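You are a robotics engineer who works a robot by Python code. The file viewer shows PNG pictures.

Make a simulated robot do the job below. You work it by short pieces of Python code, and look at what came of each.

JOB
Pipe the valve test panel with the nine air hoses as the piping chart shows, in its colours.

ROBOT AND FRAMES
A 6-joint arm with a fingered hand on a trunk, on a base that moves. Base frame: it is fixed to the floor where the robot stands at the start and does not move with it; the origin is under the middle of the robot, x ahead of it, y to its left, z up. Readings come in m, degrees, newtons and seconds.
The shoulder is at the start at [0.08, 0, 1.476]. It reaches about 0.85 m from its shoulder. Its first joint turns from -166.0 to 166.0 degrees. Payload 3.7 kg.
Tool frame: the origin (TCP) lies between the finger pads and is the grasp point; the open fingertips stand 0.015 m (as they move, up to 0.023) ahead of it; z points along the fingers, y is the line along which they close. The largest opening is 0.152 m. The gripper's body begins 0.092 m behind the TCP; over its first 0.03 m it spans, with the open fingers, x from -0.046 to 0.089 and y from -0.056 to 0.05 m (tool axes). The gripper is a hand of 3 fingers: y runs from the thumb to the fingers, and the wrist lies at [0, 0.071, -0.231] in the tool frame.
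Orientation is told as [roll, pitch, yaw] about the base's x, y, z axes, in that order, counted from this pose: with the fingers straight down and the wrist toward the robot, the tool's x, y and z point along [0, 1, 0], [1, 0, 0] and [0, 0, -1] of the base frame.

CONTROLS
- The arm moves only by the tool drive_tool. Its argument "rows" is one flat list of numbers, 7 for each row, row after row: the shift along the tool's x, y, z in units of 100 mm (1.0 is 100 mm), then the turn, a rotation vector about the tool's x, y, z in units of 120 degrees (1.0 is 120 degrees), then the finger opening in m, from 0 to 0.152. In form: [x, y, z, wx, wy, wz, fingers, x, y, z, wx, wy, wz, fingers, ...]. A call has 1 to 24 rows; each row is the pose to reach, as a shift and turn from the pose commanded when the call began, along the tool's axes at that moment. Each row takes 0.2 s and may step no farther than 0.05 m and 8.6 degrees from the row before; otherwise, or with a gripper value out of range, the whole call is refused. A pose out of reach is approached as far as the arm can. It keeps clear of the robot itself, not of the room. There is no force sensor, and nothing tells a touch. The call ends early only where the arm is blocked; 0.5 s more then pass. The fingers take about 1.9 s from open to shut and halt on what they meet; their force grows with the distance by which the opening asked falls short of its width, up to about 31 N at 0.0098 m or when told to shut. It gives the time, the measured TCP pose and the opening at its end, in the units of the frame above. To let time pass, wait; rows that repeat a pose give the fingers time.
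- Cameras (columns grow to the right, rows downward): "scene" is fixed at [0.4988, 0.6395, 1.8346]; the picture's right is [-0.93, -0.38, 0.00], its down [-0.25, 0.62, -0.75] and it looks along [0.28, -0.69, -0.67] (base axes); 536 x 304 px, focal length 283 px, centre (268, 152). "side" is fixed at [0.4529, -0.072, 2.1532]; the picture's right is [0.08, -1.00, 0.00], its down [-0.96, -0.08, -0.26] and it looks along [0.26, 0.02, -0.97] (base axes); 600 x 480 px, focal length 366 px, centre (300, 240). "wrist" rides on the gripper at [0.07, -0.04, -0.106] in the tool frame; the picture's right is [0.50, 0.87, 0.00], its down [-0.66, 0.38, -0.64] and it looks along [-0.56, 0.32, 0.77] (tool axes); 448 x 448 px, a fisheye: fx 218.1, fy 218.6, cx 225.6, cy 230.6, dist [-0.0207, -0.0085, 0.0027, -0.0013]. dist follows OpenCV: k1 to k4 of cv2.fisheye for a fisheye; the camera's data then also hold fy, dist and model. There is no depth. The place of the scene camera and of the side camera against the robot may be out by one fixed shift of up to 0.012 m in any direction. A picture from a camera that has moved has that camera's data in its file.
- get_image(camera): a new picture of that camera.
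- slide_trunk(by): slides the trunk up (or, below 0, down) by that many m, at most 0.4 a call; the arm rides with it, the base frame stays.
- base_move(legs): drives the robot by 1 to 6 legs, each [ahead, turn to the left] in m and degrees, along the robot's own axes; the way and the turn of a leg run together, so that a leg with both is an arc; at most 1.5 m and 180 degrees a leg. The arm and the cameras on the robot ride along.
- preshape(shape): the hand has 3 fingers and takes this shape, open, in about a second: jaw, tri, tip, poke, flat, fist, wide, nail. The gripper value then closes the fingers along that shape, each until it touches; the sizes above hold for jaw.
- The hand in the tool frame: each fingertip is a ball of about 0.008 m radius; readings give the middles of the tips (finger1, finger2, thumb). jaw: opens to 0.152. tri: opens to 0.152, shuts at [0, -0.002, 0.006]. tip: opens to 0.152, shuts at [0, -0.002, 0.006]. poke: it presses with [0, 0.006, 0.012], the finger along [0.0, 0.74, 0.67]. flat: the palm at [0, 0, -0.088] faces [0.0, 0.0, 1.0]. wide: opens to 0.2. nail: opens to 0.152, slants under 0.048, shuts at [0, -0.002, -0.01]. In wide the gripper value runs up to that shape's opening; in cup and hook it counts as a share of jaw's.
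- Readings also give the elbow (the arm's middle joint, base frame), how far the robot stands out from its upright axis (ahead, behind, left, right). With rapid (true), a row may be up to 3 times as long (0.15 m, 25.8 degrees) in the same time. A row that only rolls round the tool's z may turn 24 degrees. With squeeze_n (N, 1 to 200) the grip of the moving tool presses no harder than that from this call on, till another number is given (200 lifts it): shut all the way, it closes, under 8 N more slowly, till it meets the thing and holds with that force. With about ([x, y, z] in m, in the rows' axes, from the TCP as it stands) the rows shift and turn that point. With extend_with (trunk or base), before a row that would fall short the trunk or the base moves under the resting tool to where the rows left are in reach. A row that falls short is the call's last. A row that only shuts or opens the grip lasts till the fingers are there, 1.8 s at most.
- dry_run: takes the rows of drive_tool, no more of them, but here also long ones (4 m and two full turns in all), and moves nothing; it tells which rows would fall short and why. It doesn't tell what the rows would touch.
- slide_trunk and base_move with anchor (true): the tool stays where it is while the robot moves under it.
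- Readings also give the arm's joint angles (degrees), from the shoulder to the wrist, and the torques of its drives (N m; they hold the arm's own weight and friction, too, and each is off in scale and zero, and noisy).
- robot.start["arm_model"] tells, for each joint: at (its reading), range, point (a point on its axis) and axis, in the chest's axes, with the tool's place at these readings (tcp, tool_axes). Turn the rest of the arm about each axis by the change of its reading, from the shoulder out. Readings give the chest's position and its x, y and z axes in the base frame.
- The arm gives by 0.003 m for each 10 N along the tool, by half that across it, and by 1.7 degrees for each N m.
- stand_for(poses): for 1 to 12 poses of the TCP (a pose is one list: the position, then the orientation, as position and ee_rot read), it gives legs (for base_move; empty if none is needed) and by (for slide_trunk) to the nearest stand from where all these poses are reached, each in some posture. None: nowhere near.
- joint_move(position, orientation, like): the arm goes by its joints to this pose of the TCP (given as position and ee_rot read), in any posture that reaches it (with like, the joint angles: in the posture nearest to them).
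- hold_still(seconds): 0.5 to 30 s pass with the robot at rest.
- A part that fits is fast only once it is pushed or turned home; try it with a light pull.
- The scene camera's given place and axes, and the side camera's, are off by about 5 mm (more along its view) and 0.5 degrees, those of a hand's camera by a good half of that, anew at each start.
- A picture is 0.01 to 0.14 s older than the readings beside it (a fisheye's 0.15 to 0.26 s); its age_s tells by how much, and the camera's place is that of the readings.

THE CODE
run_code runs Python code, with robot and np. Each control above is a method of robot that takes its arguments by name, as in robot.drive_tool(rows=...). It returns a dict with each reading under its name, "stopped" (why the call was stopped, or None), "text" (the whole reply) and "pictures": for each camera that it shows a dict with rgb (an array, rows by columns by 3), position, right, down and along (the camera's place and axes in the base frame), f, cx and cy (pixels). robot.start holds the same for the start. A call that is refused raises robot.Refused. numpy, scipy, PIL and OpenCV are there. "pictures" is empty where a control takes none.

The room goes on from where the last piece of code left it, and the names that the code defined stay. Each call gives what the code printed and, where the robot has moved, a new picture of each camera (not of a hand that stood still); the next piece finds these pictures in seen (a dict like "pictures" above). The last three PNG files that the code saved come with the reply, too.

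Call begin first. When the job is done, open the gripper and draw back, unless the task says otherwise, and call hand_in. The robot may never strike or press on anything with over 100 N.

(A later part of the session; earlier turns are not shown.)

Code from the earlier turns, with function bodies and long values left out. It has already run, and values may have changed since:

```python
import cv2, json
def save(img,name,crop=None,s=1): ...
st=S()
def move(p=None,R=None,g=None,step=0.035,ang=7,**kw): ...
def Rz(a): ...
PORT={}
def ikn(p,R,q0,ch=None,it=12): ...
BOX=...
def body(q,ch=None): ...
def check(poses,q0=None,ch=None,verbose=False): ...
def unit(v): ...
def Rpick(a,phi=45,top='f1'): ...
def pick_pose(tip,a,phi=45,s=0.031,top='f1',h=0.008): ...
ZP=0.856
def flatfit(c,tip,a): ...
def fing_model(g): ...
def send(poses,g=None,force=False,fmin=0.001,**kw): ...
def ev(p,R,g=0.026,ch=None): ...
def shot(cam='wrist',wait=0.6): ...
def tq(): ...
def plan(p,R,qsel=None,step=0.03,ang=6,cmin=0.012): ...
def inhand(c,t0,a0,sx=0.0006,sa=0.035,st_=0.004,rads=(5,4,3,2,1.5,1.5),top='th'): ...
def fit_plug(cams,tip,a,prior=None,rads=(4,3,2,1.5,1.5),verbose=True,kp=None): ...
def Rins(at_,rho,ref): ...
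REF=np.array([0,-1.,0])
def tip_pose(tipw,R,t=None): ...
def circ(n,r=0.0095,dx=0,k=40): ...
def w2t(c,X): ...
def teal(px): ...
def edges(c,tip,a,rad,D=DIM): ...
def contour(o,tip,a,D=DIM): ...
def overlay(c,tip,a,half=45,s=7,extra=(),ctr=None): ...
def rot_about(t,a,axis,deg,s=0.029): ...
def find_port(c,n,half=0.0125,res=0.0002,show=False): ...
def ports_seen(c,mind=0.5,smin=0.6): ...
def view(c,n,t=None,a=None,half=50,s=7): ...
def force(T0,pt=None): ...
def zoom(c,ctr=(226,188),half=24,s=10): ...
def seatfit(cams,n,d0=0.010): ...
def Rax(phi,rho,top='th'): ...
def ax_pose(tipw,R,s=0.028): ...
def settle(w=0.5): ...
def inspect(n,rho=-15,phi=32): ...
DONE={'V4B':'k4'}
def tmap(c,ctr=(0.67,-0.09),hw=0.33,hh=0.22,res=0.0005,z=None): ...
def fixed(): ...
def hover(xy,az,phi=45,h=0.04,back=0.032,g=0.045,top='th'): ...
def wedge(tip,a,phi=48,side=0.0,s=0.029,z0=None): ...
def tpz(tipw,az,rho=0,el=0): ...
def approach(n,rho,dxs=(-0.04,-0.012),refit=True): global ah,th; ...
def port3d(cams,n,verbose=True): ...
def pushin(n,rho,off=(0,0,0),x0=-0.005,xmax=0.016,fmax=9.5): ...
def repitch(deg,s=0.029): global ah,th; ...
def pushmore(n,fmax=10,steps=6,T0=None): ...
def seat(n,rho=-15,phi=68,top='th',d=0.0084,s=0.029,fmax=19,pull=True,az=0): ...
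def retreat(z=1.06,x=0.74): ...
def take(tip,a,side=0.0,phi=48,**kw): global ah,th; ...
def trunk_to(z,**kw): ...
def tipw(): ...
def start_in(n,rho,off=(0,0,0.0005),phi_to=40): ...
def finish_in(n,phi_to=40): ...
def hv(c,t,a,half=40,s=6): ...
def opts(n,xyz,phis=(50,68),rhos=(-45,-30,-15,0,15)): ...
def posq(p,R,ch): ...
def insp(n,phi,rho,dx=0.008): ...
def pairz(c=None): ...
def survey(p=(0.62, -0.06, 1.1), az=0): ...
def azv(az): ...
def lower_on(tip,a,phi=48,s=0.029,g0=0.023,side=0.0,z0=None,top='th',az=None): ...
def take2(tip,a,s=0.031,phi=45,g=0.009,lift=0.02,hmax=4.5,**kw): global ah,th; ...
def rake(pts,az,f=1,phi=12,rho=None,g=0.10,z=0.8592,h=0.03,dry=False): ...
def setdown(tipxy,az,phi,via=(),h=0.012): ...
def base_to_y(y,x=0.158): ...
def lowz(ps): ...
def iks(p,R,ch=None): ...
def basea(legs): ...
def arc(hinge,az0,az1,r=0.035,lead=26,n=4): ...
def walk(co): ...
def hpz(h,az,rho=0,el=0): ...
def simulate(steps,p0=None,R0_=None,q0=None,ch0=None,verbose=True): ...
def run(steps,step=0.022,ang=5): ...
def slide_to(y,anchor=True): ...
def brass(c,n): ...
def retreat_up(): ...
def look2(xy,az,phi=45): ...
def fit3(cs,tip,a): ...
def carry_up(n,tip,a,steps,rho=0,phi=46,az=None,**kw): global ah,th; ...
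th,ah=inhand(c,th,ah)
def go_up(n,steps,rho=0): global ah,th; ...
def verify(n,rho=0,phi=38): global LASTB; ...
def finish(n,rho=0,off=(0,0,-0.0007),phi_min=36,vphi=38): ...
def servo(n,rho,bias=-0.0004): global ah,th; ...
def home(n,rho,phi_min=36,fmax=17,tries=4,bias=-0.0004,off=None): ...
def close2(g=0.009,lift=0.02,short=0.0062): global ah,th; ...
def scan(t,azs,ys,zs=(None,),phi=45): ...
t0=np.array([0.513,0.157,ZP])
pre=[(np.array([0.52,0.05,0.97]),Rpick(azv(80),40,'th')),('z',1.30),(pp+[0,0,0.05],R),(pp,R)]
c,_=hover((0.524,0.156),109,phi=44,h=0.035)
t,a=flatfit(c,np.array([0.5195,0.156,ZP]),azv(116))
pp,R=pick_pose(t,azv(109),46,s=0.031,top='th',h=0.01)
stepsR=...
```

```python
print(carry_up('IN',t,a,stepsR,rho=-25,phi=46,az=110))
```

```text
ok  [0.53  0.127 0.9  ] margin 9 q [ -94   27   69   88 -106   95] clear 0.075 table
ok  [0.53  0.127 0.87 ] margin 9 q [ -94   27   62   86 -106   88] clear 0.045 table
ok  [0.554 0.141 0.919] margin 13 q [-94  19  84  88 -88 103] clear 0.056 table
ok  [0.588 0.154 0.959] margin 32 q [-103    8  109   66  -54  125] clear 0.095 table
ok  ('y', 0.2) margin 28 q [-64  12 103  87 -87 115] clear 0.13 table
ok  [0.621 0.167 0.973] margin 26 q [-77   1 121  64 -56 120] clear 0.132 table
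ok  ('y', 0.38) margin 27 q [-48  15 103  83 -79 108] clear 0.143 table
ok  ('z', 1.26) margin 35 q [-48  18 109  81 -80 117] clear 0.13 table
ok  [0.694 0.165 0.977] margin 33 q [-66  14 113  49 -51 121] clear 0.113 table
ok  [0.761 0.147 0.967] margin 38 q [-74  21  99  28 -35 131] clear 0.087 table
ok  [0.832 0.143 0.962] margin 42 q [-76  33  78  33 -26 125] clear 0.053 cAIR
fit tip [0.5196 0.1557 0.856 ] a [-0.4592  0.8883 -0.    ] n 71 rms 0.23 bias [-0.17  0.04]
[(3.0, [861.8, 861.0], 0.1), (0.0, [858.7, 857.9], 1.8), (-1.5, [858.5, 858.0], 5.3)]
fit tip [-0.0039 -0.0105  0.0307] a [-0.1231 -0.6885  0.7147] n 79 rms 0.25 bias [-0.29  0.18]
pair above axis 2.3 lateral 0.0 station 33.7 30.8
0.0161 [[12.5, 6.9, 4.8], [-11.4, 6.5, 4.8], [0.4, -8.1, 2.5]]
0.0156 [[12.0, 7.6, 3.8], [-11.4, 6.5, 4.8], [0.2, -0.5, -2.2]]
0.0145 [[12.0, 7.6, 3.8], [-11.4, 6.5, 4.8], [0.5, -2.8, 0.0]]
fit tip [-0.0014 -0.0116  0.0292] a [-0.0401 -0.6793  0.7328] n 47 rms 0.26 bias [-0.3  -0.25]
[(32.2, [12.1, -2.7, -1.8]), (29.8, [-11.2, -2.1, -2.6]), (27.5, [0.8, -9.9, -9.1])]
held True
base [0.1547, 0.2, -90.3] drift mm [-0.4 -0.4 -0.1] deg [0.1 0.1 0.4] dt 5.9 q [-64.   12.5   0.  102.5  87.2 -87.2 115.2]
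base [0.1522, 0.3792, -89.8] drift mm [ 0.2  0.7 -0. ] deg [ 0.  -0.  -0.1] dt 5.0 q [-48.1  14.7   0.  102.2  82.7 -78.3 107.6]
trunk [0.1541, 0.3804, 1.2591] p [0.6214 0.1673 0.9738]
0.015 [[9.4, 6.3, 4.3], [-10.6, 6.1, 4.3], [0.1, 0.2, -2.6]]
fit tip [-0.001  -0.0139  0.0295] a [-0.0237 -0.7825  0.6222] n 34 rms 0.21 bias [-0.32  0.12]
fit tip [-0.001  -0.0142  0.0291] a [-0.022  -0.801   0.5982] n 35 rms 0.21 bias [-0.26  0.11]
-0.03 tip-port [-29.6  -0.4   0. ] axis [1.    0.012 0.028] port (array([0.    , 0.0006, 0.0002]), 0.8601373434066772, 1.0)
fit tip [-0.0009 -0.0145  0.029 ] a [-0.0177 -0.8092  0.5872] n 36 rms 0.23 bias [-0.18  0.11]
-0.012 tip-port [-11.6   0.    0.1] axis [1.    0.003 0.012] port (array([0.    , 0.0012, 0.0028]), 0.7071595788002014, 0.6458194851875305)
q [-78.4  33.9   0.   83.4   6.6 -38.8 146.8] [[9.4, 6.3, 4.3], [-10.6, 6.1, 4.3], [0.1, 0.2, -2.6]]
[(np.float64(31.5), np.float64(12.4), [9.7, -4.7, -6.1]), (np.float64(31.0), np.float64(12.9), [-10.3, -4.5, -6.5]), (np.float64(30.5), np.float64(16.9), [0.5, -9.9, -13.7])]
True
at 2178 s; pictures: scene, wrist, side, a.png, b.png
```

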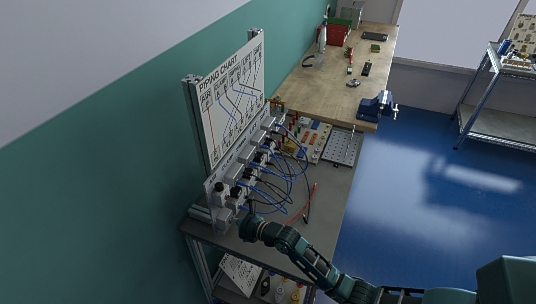

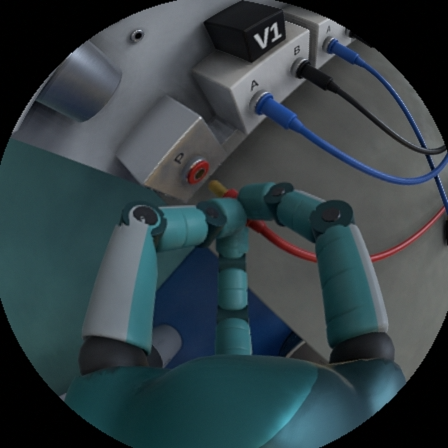

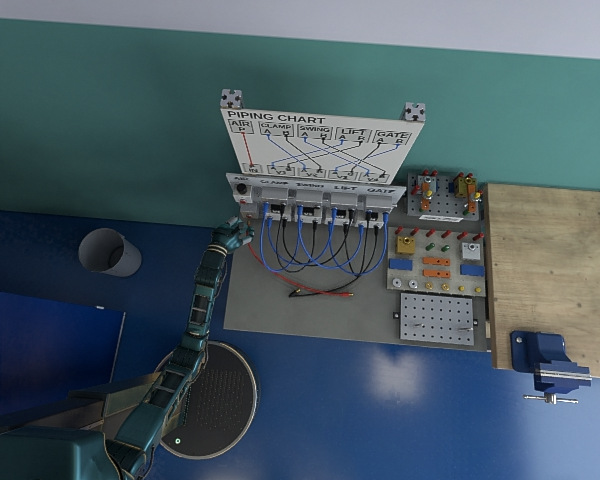

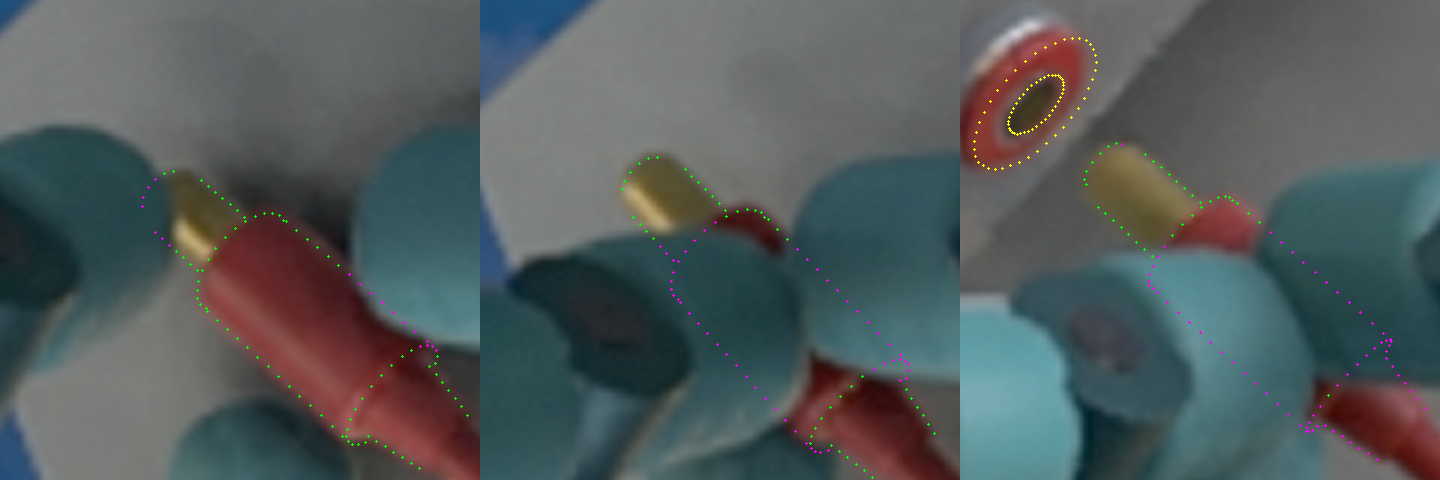

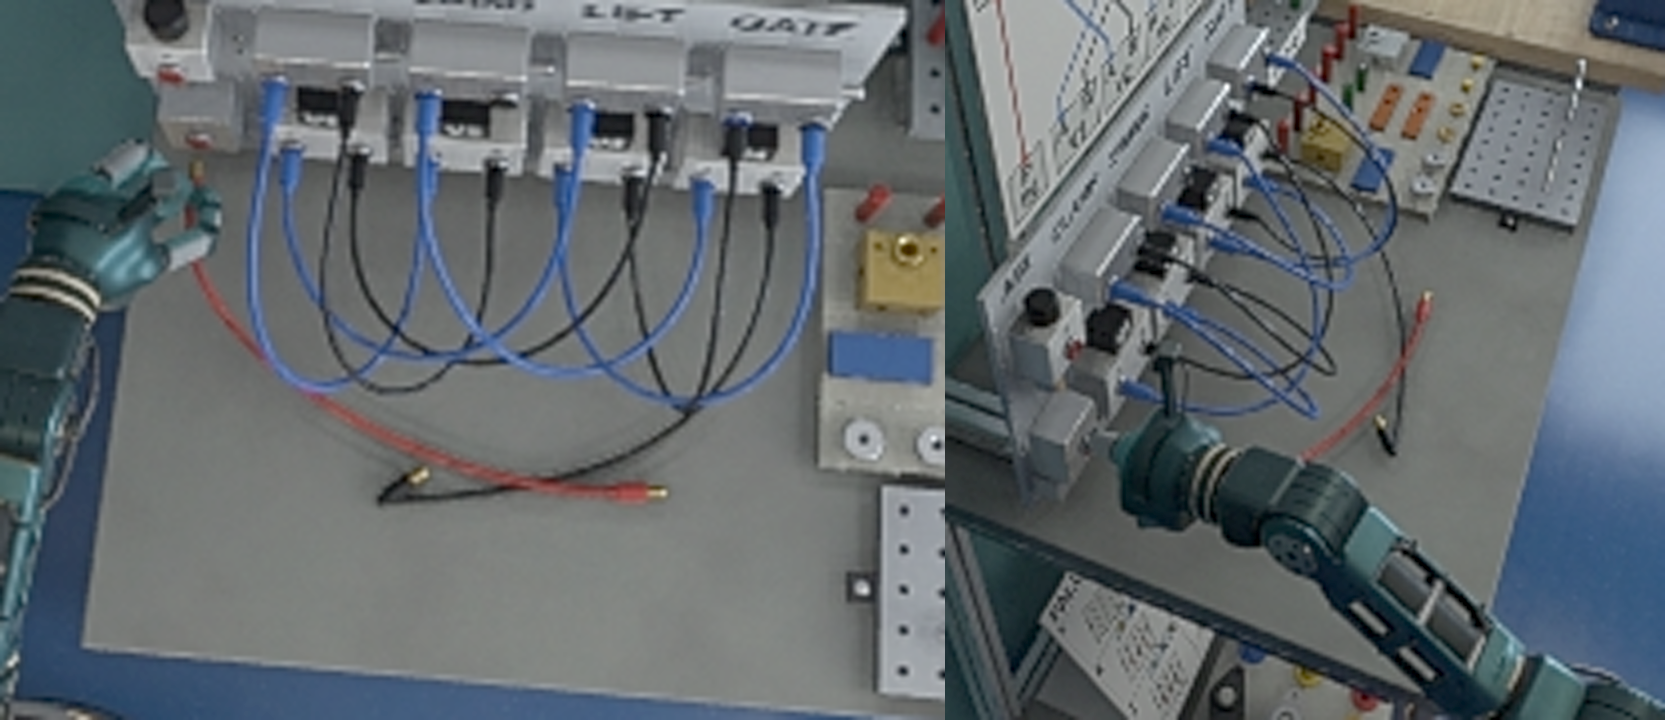

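```python
def servo(n,rho,bias=-0.0004):
    global th,ah
    c=shot();th,ah=inhand(c,th,ah);tw=c['p']+c['R']@th;d,ncc,vis=find_port(c,n);e=(PORT[n]+d-tw)[1:]
    v=unit(PORT[n]-np.array(c['position']));u=unit(v[1:]);w=np.array([-u[1],u[0]]);e0=(PORT[n]-tw)[1:]
    cor=(e@w)*w+(0.5*(e@u)+0.5*(e0@u))*u if (ncc>0.66 and np.linalg.norm(d)<0.0022) else e0
    cor=cor+u*bias/u[1];print('servo e',(e*1000).round(1),'e0',(e0*1000).round(1),'ncc',round(ncc,2),'cor',(cor*1000).round(1),'u',u.round(2))
    Ri=Rins(ah,rho,REF);tcmd=st.cp+st.cR@th+np.r_[(PORT[n]-tw)[0],cor]
    return tcmd-Ri@th,Ri,u,c
print(finish('IN',rho=-25))
```

```text
fit tip [-0.0009 -0.0145  0.0289] a [-0.0168 -0.8123  0.583 ] n 36 rms 0.23 bias [-0.17  0.09]
servo e [1.5 3.5] e0 [1.1 0.9] ncc 0.74 cor [1.1 0.5] u [ 0.03 -1.  ]
[(0, -0.5, [-0.7, 0.3, 0.2]), (2, 1.0, [-0.8, 0.2, 0.0]), (4, 2.1, [-3.0, 0.5, -1.4]), (6, 5.3, [-3.6, 0.4, -1.2]), (8, 6.3, [-3.3, 0.0, -0.7]), 'repitch', (10, 7.6, [-5.2, -0.1, 0.2]), (12, 9.8, [-7.0, -0.2, 0.2]), (14, 10.4, [-10.1, 0.6, 0.7]), (16, 10.4, [-12.0, 0.6, 0.5]), (18, 14.7, [-9.6, 0.9, 1.1]), (20, 18.2, [-8.1, 1.4, 1.9])] [[9.4, 4.8, 3.3], [-10.6, 6.1, 4.3], [0.1, 0.2, -2.6]]
IN brass mm2 7.0
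True
at 2204 s; pictures: scene, wrist, side, a.png, b.png
```

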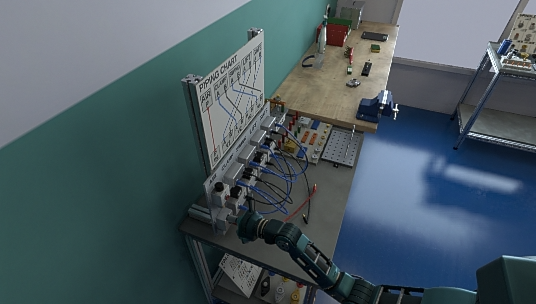

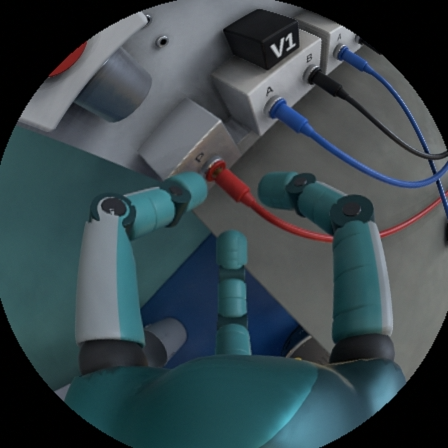

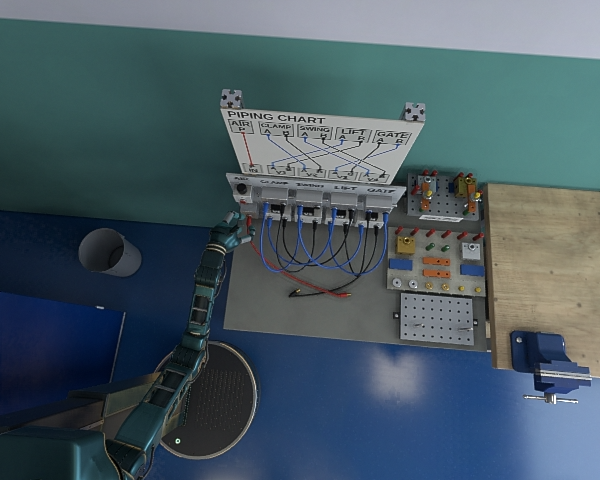

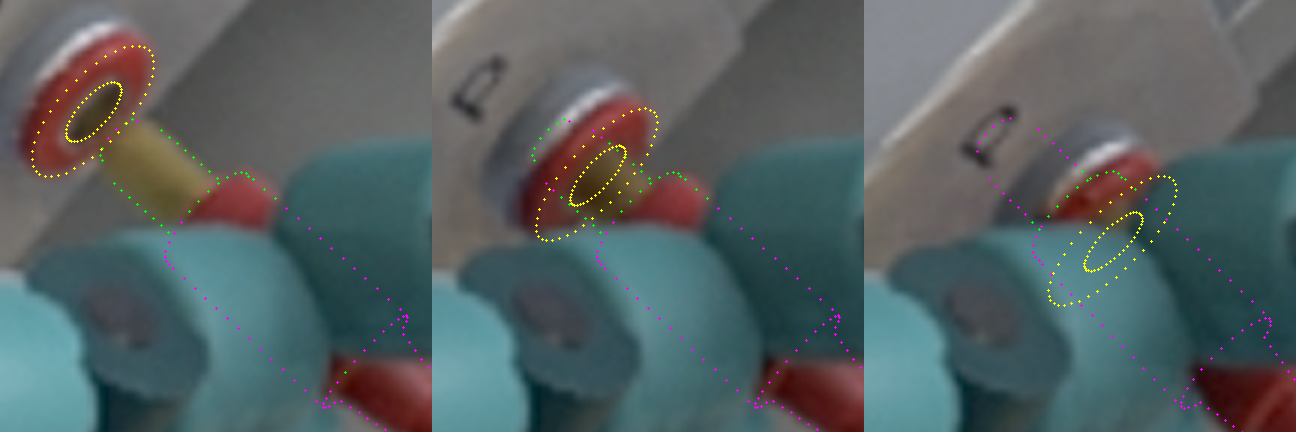

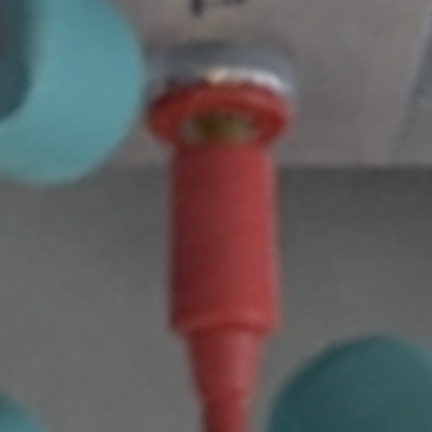

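```python
im0=seat('IN',-25,d=0.009);save(im0,'a.png');save(verify('IN',-25,38),'b.png')
```

```text
plug vs expected [ 0.1 -0.4 -0.1]
gripped 0.0116 [[10.0, 5.6, 4.8], [-10.0, 5.4, 5.1], [-0.1, -11.6, 5.3]]
push (cmd,moved,N) [(3, 1.0, 5.6, [0.4, -0.7]), (5, 1.3, 8.5, [0.6, -0.6]), (7, 1.8, 11.9, [0.3, -0.9]), (9, 3.9, 12.5, [1.0, 0.8]), (11, 4.7, 11.2, [0.9, -0.6]), (13, 5.0, 14.4, [1.0, -0.9])]
light pull: moved -1.2 N 4.5
net travel 4.5 [[9.3, 5.8, 6.0], [-9.9, 6.4, 4.6], [-0.1, -11.9, 4.3]]
IN brass mm2 0.0
at 2226 s; pictures: scene, wrist, side, a.png, b.png
```

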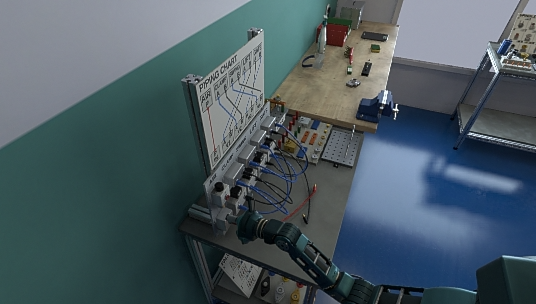

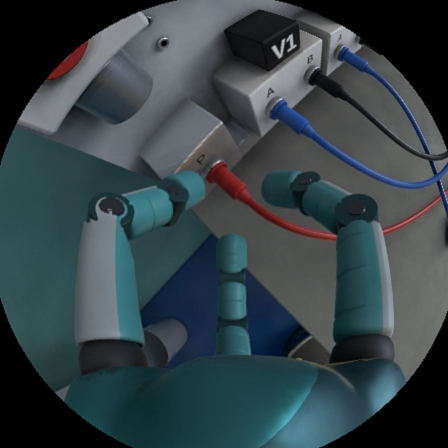

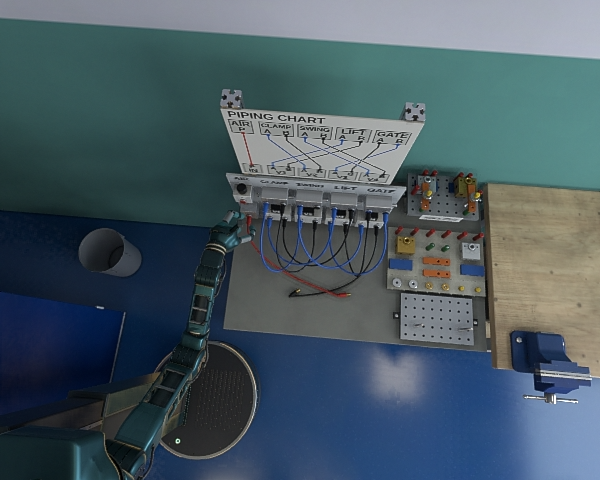

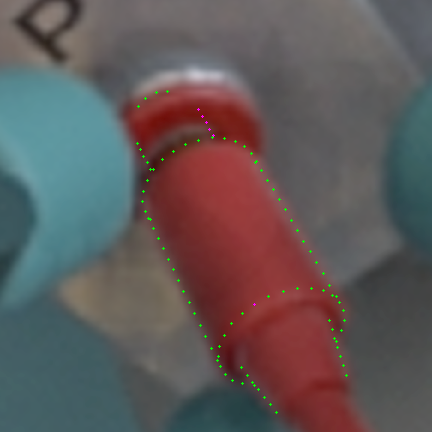

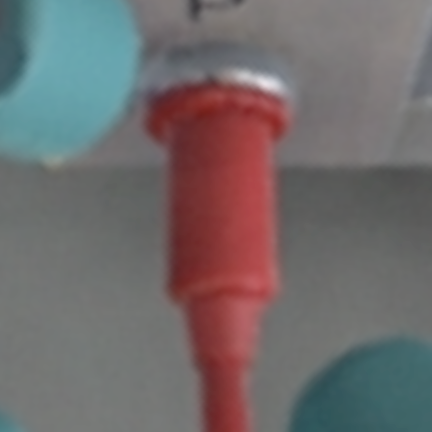

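```python
DONE['IN']='red'
p=st.cp.copy();Rn=st.cR.copy()
S=[(p+[-0.025,0.012,0.025],Rn),(np.array([0.70,0.19,1.02]),Rn),(np.array([0.58,0.16,1.03]),Rpick(azv(30),35,'th')),('z',1.34),('y',0.2),(np.array([0.53,0.03,1.0]),Rpick(azv(45),28,'th')),('y',0.05),(np.array([0.52,-0.07,0.96]),Rpick(azv(50),25,'th'))]
if simulate(S):
    run(S);c=shot()
    save(tmap(c,(0.60,-0.09),0.2,0.14,0.0004),'a.png');save(fixed(),'b.png')
```

```text
ok  [0.787 0.16  0.998] margin 23 q [-79  33  95   7 -49 149] clear 0.069 cAIR
ok  [0.7  0.19 1.02] margin 20 q [-81  23 120   4 -63 152] clear 0.107 cAIR
ok  [0.58 0.16 1.03] margin 20 q [-48  27 122  67 -94 151] clear 0.126 table
ok  ('z', 1.34) margin 22 q [-48  17 116  67 -88 136] clear 0.158 table
ok  ('y', 0.2) margin 14 q [-78   6 133  42 -74 153] clear 0.197 table
ok  [0.53 0.03 1.  ] margin 14 q [ -50   14  119   70 -101  132] clear 0.197 table
ok  ('y', 0.05) margin 14 q [-76   4 133  52 -87 145] clear 0.197 table
ok  [ 0.52 -0.07  0.96] margin 16 q [-58   8 120  65 -99 128] clear 0.159 table
trunk [0.1551, 0.3808, 1.3399] p [0.5805 0.1598 1.0304]
base [0.1568, 0.2024, -90.0] drift mm [ 0.2 -0.2  0.2] deg [-0.2  0.1 -0.3] dt 4.2 q [-77.6   5.7   0.  133.3  42.7 -74.3 152.7]
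base [0.1592, 0.0473, -90.3] drift mm [ 0.9  1.1 -0.1] deg [-0.  -0.1 -0.1] dt 3.4 q [-77.    3.4   0.  133.6  51.9 -86.2 144.5]
at 2243 s; pictures: scene, wrist, side, a.png, b.png
```

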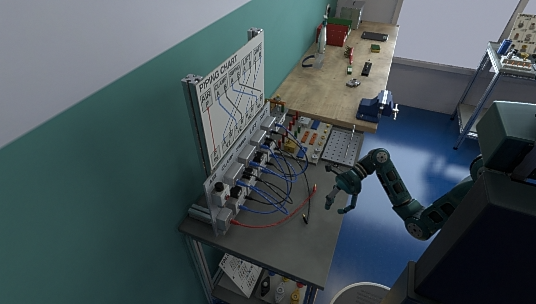

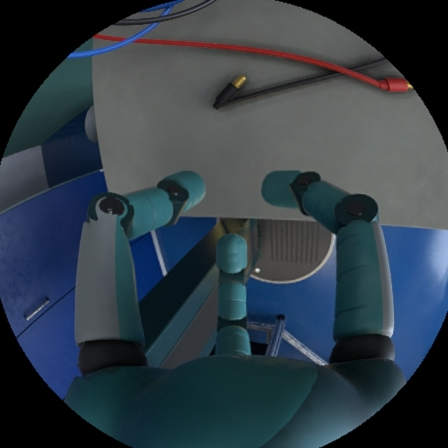

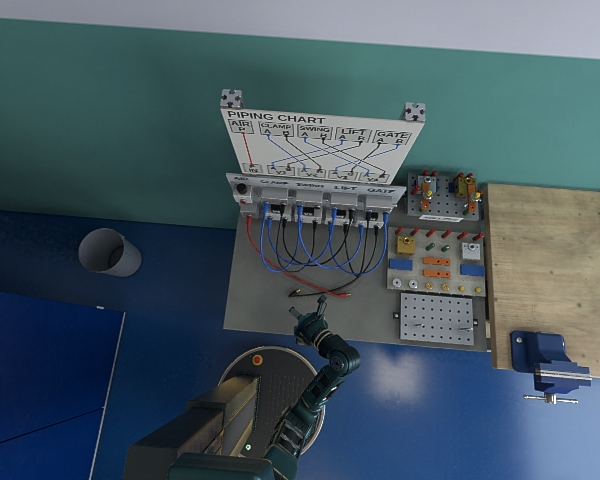

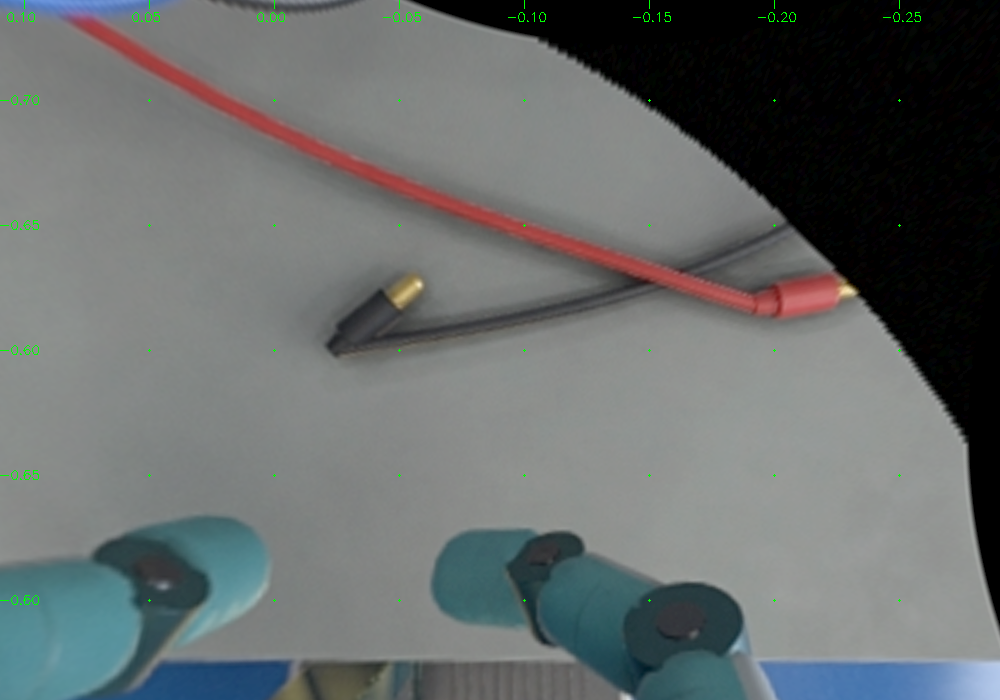

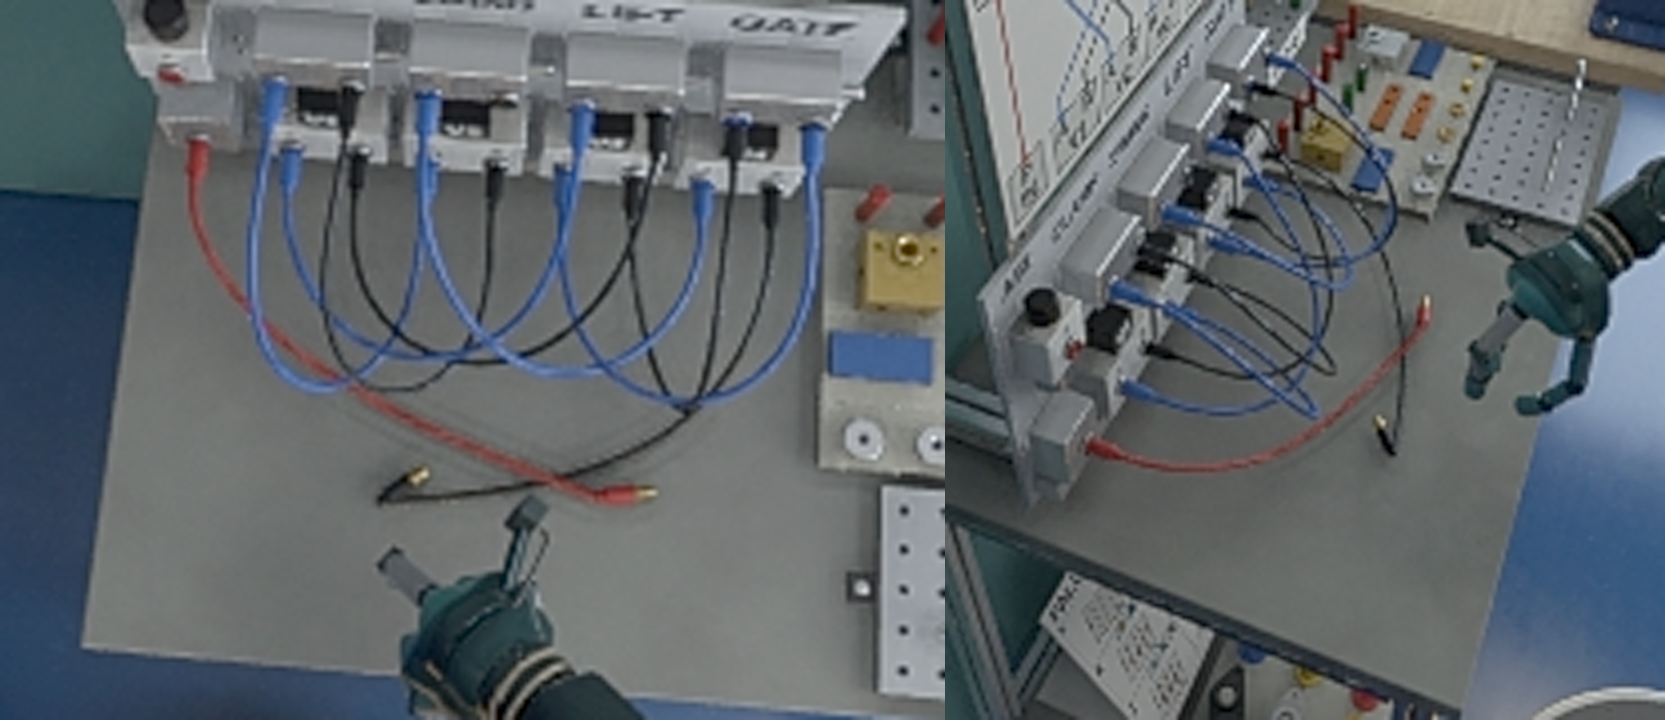

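```python
Rk=Rz(-85)@Rax(12,-14);print('rake',ev(np.array([0.59,-0.19,0.87]),Rk))
pp,R=pick_pose(np.array([0.585,-0.235,ZP]),azv(-100),46,s=0.031,top='th',h=0.01);print('pick',ev(pp,R))
print('air',ev(*hpz(PORT['AIR']+[-0.033,0,0],0,0)))
for pz,azz in (([0.56,-0.05,1.13],-60),([0.56,-0.05,1.13],-80),([0.58,-0.05,1.15],-45)):
    Rn=Rpick(azv(azz),40,'th');print(pz,azz,ev(np.array(pz),Rn))
```

```text
rake [([-85, 32, 0, 67, -54, -96, -114], 0.074, 'table')]
pick [([-94, 36, 0, 38, -82, -103, -73], 0.045, 'table')]
air [([-110, 39, 0, 82, -34, -38, -152], 0.061, 'air'), ([-110, 39, 0, 82, 146, 38, 28], 0.061, 'air')]
[0.56, -0.05, 1.13] -60 [([-117, 27, 0, 125, -83, -97, -151], 0.187, 'table')]
[0.56, -0.05, 1.13] -80 [([-116, 34, 0, 108, -96, -108, -142], 0.191, 'table')]
[0.58, -0.05, 1.15] -45 [([-114, 26, 0, 133, -67, -92, -161], 0.184, 'table')]
at 2243 s; pictures: none, as the robot has not moved
```

```python
S=[(np.array([0.55,-0.10,1.12]),Rpick(azv(45),40,'th'))]
if simulate(S): run(S)
Rn=Rpick(azv(-65),40,'th');pz=np.array([0.55,-0.10,1.12]);print(ev(pz,Rn))
ps=plan(pz,Rn);print(len(ps),'lowz',lowz(ps),check(ps))
q=st.q.copy();mx=[]
for p_,R_ in ps:
    q,e=ikn(p_,R_,q);Sb=body(q);F=fing_model(st.g);X=np.vstack([np.c_[p_+F[:,:3]@R_.T,F[:,3]],Sb]);lo=X[X[:,2]-X[:,3]<1.11];mx.append((lo[:,0]+lo[:,3]).max())
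print('max x below z1.11',np.round(mx,2))
```

```text
ok  [ 0.55 -0.1   1.12] margin 15 q [-50  24 127  81 -96 151] clear 0.18 table
[([-110, 24, 0, 127, -81, -96, -151], 0.183, 'table')]
57 lowz 1.078 {'ok': np.True_, 'margin': np.float64(5.0), 'clear': (np.float64(0.182), 'table'), 'jstep': np.float64(5.7), 'q': array([-110.3,   23.8,    0. ,  126.8,  -81. ,  -96.4, -150.6])}
max x below z1.11 [0.58 0.58 0.59 0.59 0.6  0.6  0.58 0.58 0.59 0.59 0.59 0.6  0.6  0.6  0.61 0.61 0.4  0.4  0.61 0.61 0.62 0.62 0.62 0.62 0.62 0.62 0.62 0.62 0.62 0.62 0.62
 0.62 0.62 0.62 0.62 0.62 0.61 0.6  0.52 0.51 0.63 0.63 0.62 0.62 0.61 0.61 0.6  0.6  0.59 0.58 0.62 0.61 0.6  0.6  0.59 0.59 0.58]
at 2245 s; pictures: scene, wrist, side
```

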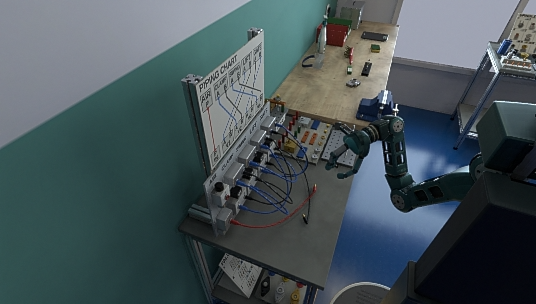

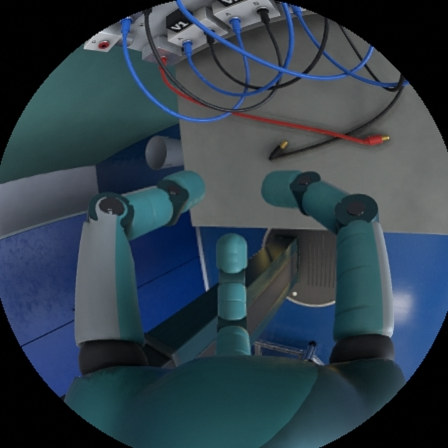

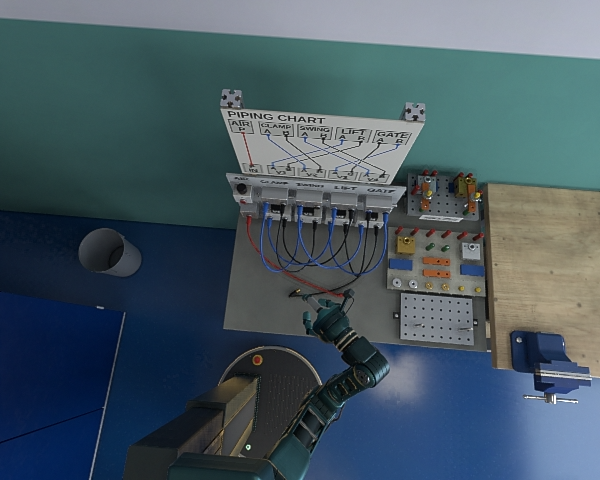

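```python
send(ps,quiet=True);print(st.q)
S=[('z',1.30),(np.array([0.56,-0.19,1.02]),Rpick(azv(-80),25,'th')),(np.array([0.59,-0.19,0.93]),Rpick(azv(-85),20,'th'))]
if simulate(S):
    run(S);c=shot();save(tmap(c,(0.61,-0.18),0.1,0.08,0.00025),'a.png');save(fixed(),'b.png')
```

```text
[-110.4   23.6    0.   126.6  -81.   -96.2 -150.4]
ok  ('z', 1.3) margin 14 q [-110   30  129  -82  -97 -158] clear 0.15 table
ok  [ 0.56 -0.19  1.02] margin 11 q [ -90   27  115  -67 -104 -142] clear 0.143 table
ok  [ 0.59 -0.19  0.93] margin 12 q [ -88   26   97  -61 -101 -122] clear 0.122 table
trunk [0.1554, 0.0505, 1.3035] p [ 0.5503 -0.0994  1.1212]
at 2262 s; pictures: scene, wrist, side, a.png, b.png
```

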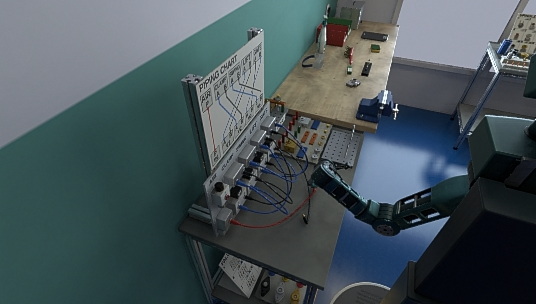

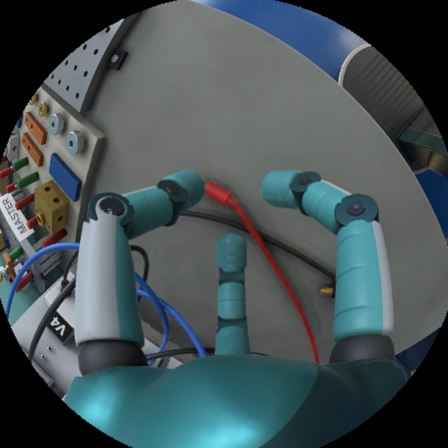

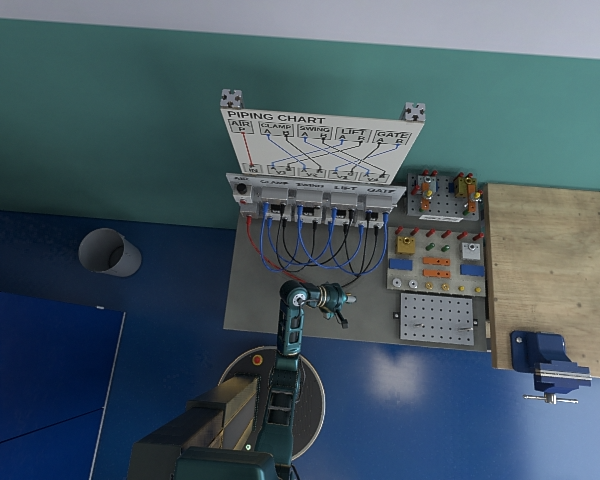

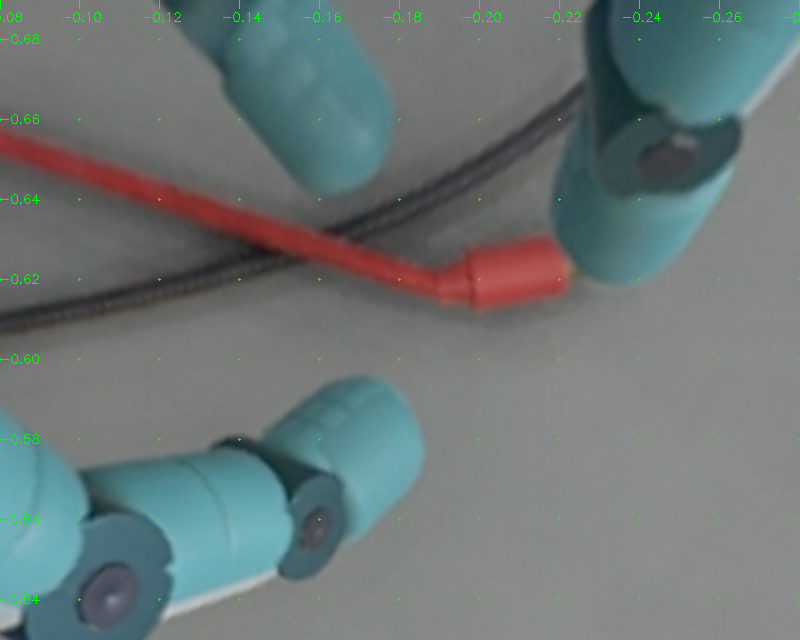

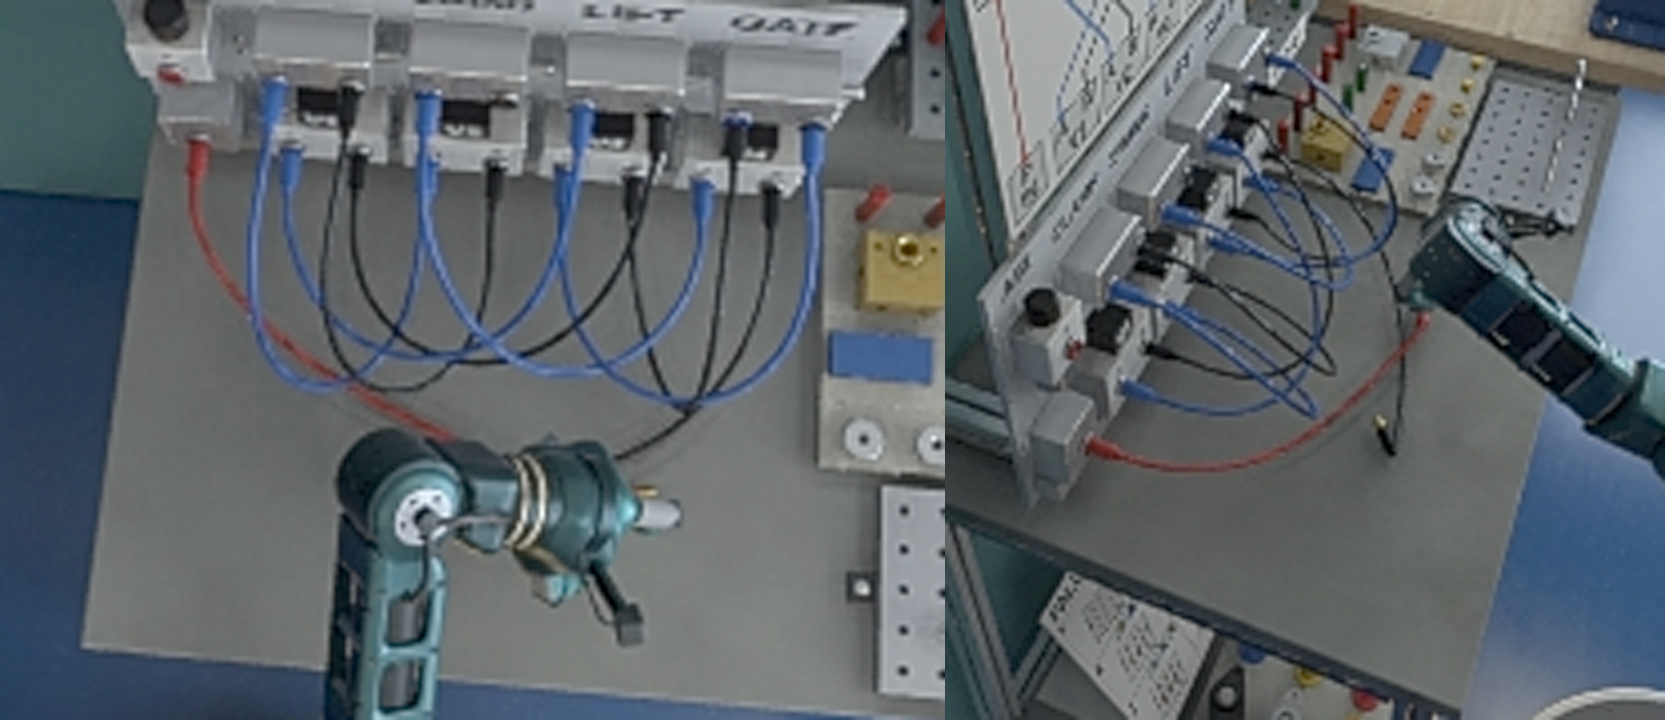

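```python
A=[(0.6365,-0.199),(0.615,-0.193),(0.60,-0.184),(0.585,-0.173)]
rake(A,-85,f=1,dry=True)
c0,c1=rake(A,-85,f=1)
move(st.cp+[0.0,0.0,0.02],quiet=True);c=shot()
save(np.hstack([tmap(c0,(0.60,-0.17),0.1,0.1,0.0004),tmap(c,(0.60,-0.17),0.1,0.1,0.0004)]),'a.png')
```

```text
tips z [[0.54, -0.208, 0.883], [0.636, -0.199, 0.859], [0.601, -0.287, 0.889]] [([-81, 35, 0, 72, -54, -97, -123], 0.087, 'table')] [([-83, 25, 0, 89, -55, -103, -128], 0.087, 'table')]
tips z [[0.54, -0.208, 0.883], [0.636, -0.199, 0.859], [0.601, -0.287, 0.889]] [([-81, 35, 0, 72, -54, -97, -123], 0.087, 'table')] [([-83, 25, 0, 89, -55, -103, -128], 0.087, 'table')]
at 2275 s; pictures: scene, wrist, side, a.png
```

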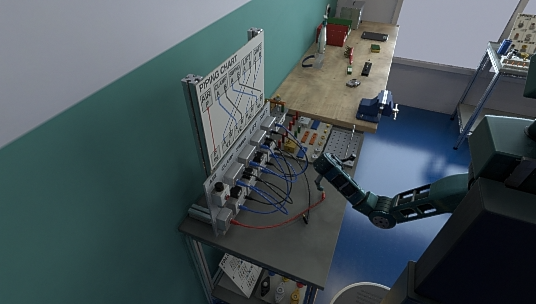

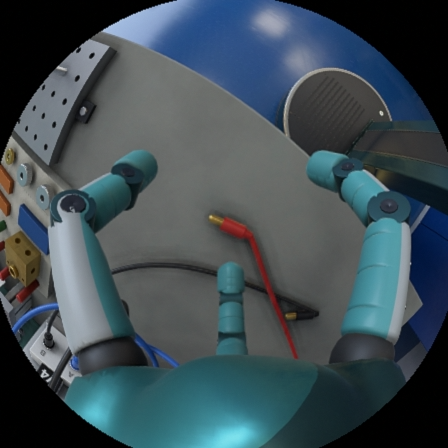

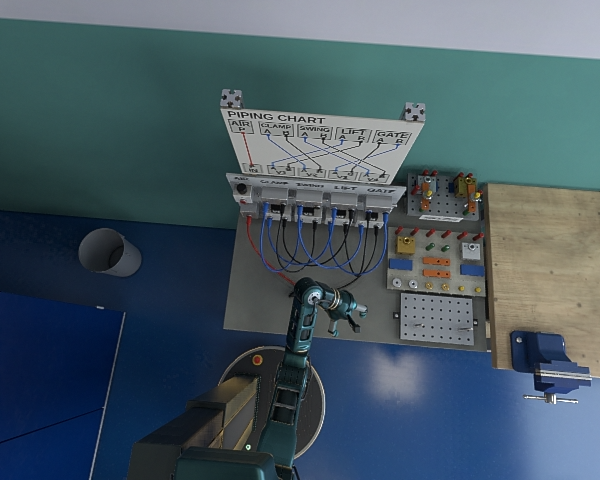

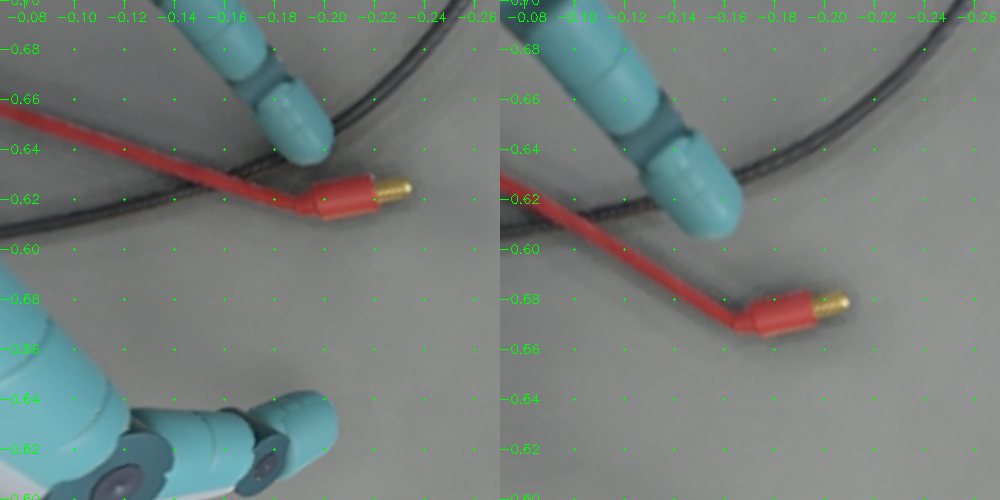

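```python
t,a=flatfit(c,np.array([0.579,-0.210,ZP]),azv(-78))
c,_=hover(t[:2],-86,phi=44,h=0.035)
t,a=flatfit(c,t,a);print(t,np.degrees(np.arctan2(a[1],a[0])))
save(np.hstack([tmap(c,(0.58,-0.17),0.1,0.1,0.0004),cv2.resize(overlay(c,t,a,half=50,s=5),(500,500))]),'a.png')
pp,R=pick_pose(t,azv(-87),46,s=0.031,top='th',h=0.01)
stepsA=[hpz([0.56,-0.13,0.90],-85),hpz([0.545,-0.04,0.97],-65),hpz([0.57,0.05,1.05],-42),('z',1.345),hpz([0.64,0.12,1.11],-22),hpz([0.70,0.135,1.105],-10),hpz([0.75,0.135,1.09],0)]
simulate([(pp+[0,0,0.03],R),(pp,R)]+stepsA+[hpz(PORT['AIR']+[-0.033,0,0],0,0)])
```

```text
fit tip [ 0.5798 -0.2093  0.856 ] a [ 0.2045 -0.9789 -0.    ] n 105 rms 0.23 bias [0.15 0.07]
q [ -98.8   19.9    0.    80.6  -85.1  -95.9 -100. ]
fit tip [ 0.5798 -0.209   0.856 ] a [ 0.2093 -0.9779 -0.    ] n 84 rms 0.21 bias [-0.11  0.08]
[ 0.5798 -0.209   0.856 ] -77.91877330897971
ok  [ 0.578 -0.18   0.9  ] margin 18 q [ -99   21   80  -87  -97 -100] clear 0.075 table
ok  [ 0.578 -0.18   0.87 ] margin 19 q [-99  21  73 -86 -96 -93] clear 0.045 table
ok  [ 0.561 -0.146  0.919] margin 15 q [-105   18   86  -91 -100 -104] clear 0.06 table
ok  [ 0.552 -0.054  0.989] margin 16 q [-120   13  109  -91  -95 -122] clear 0.104 table
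ok  [0.582 0.039 1.069] margin 22 q [-129   19  121  -83  -85 -140] clear 0.149 table
ok  ('z', 1.345) margin 27 q [-129   14  116  -83  -84 -131] clear 0.175 table
ok  [0.655 0.114 1.129] margin 28 q [-127   25  115  -65  -72 -144] clear 0.198 table
ok  [0.716 0.132 1.124] margin 24 q [-120   28  108  -49  -59 -148] clear 0.177 air
ok  [0.766 0.135 1.109] margin 16 q [-113   30  100  -33  -46 -156] clear 0.126 air
ok  [0.832 0.135 1.104] margin 18 q [-110   39   81  -35  -37 -151] clear 0.061 air
at 2278 s; pictures: scene, wrist, side, a.png
```

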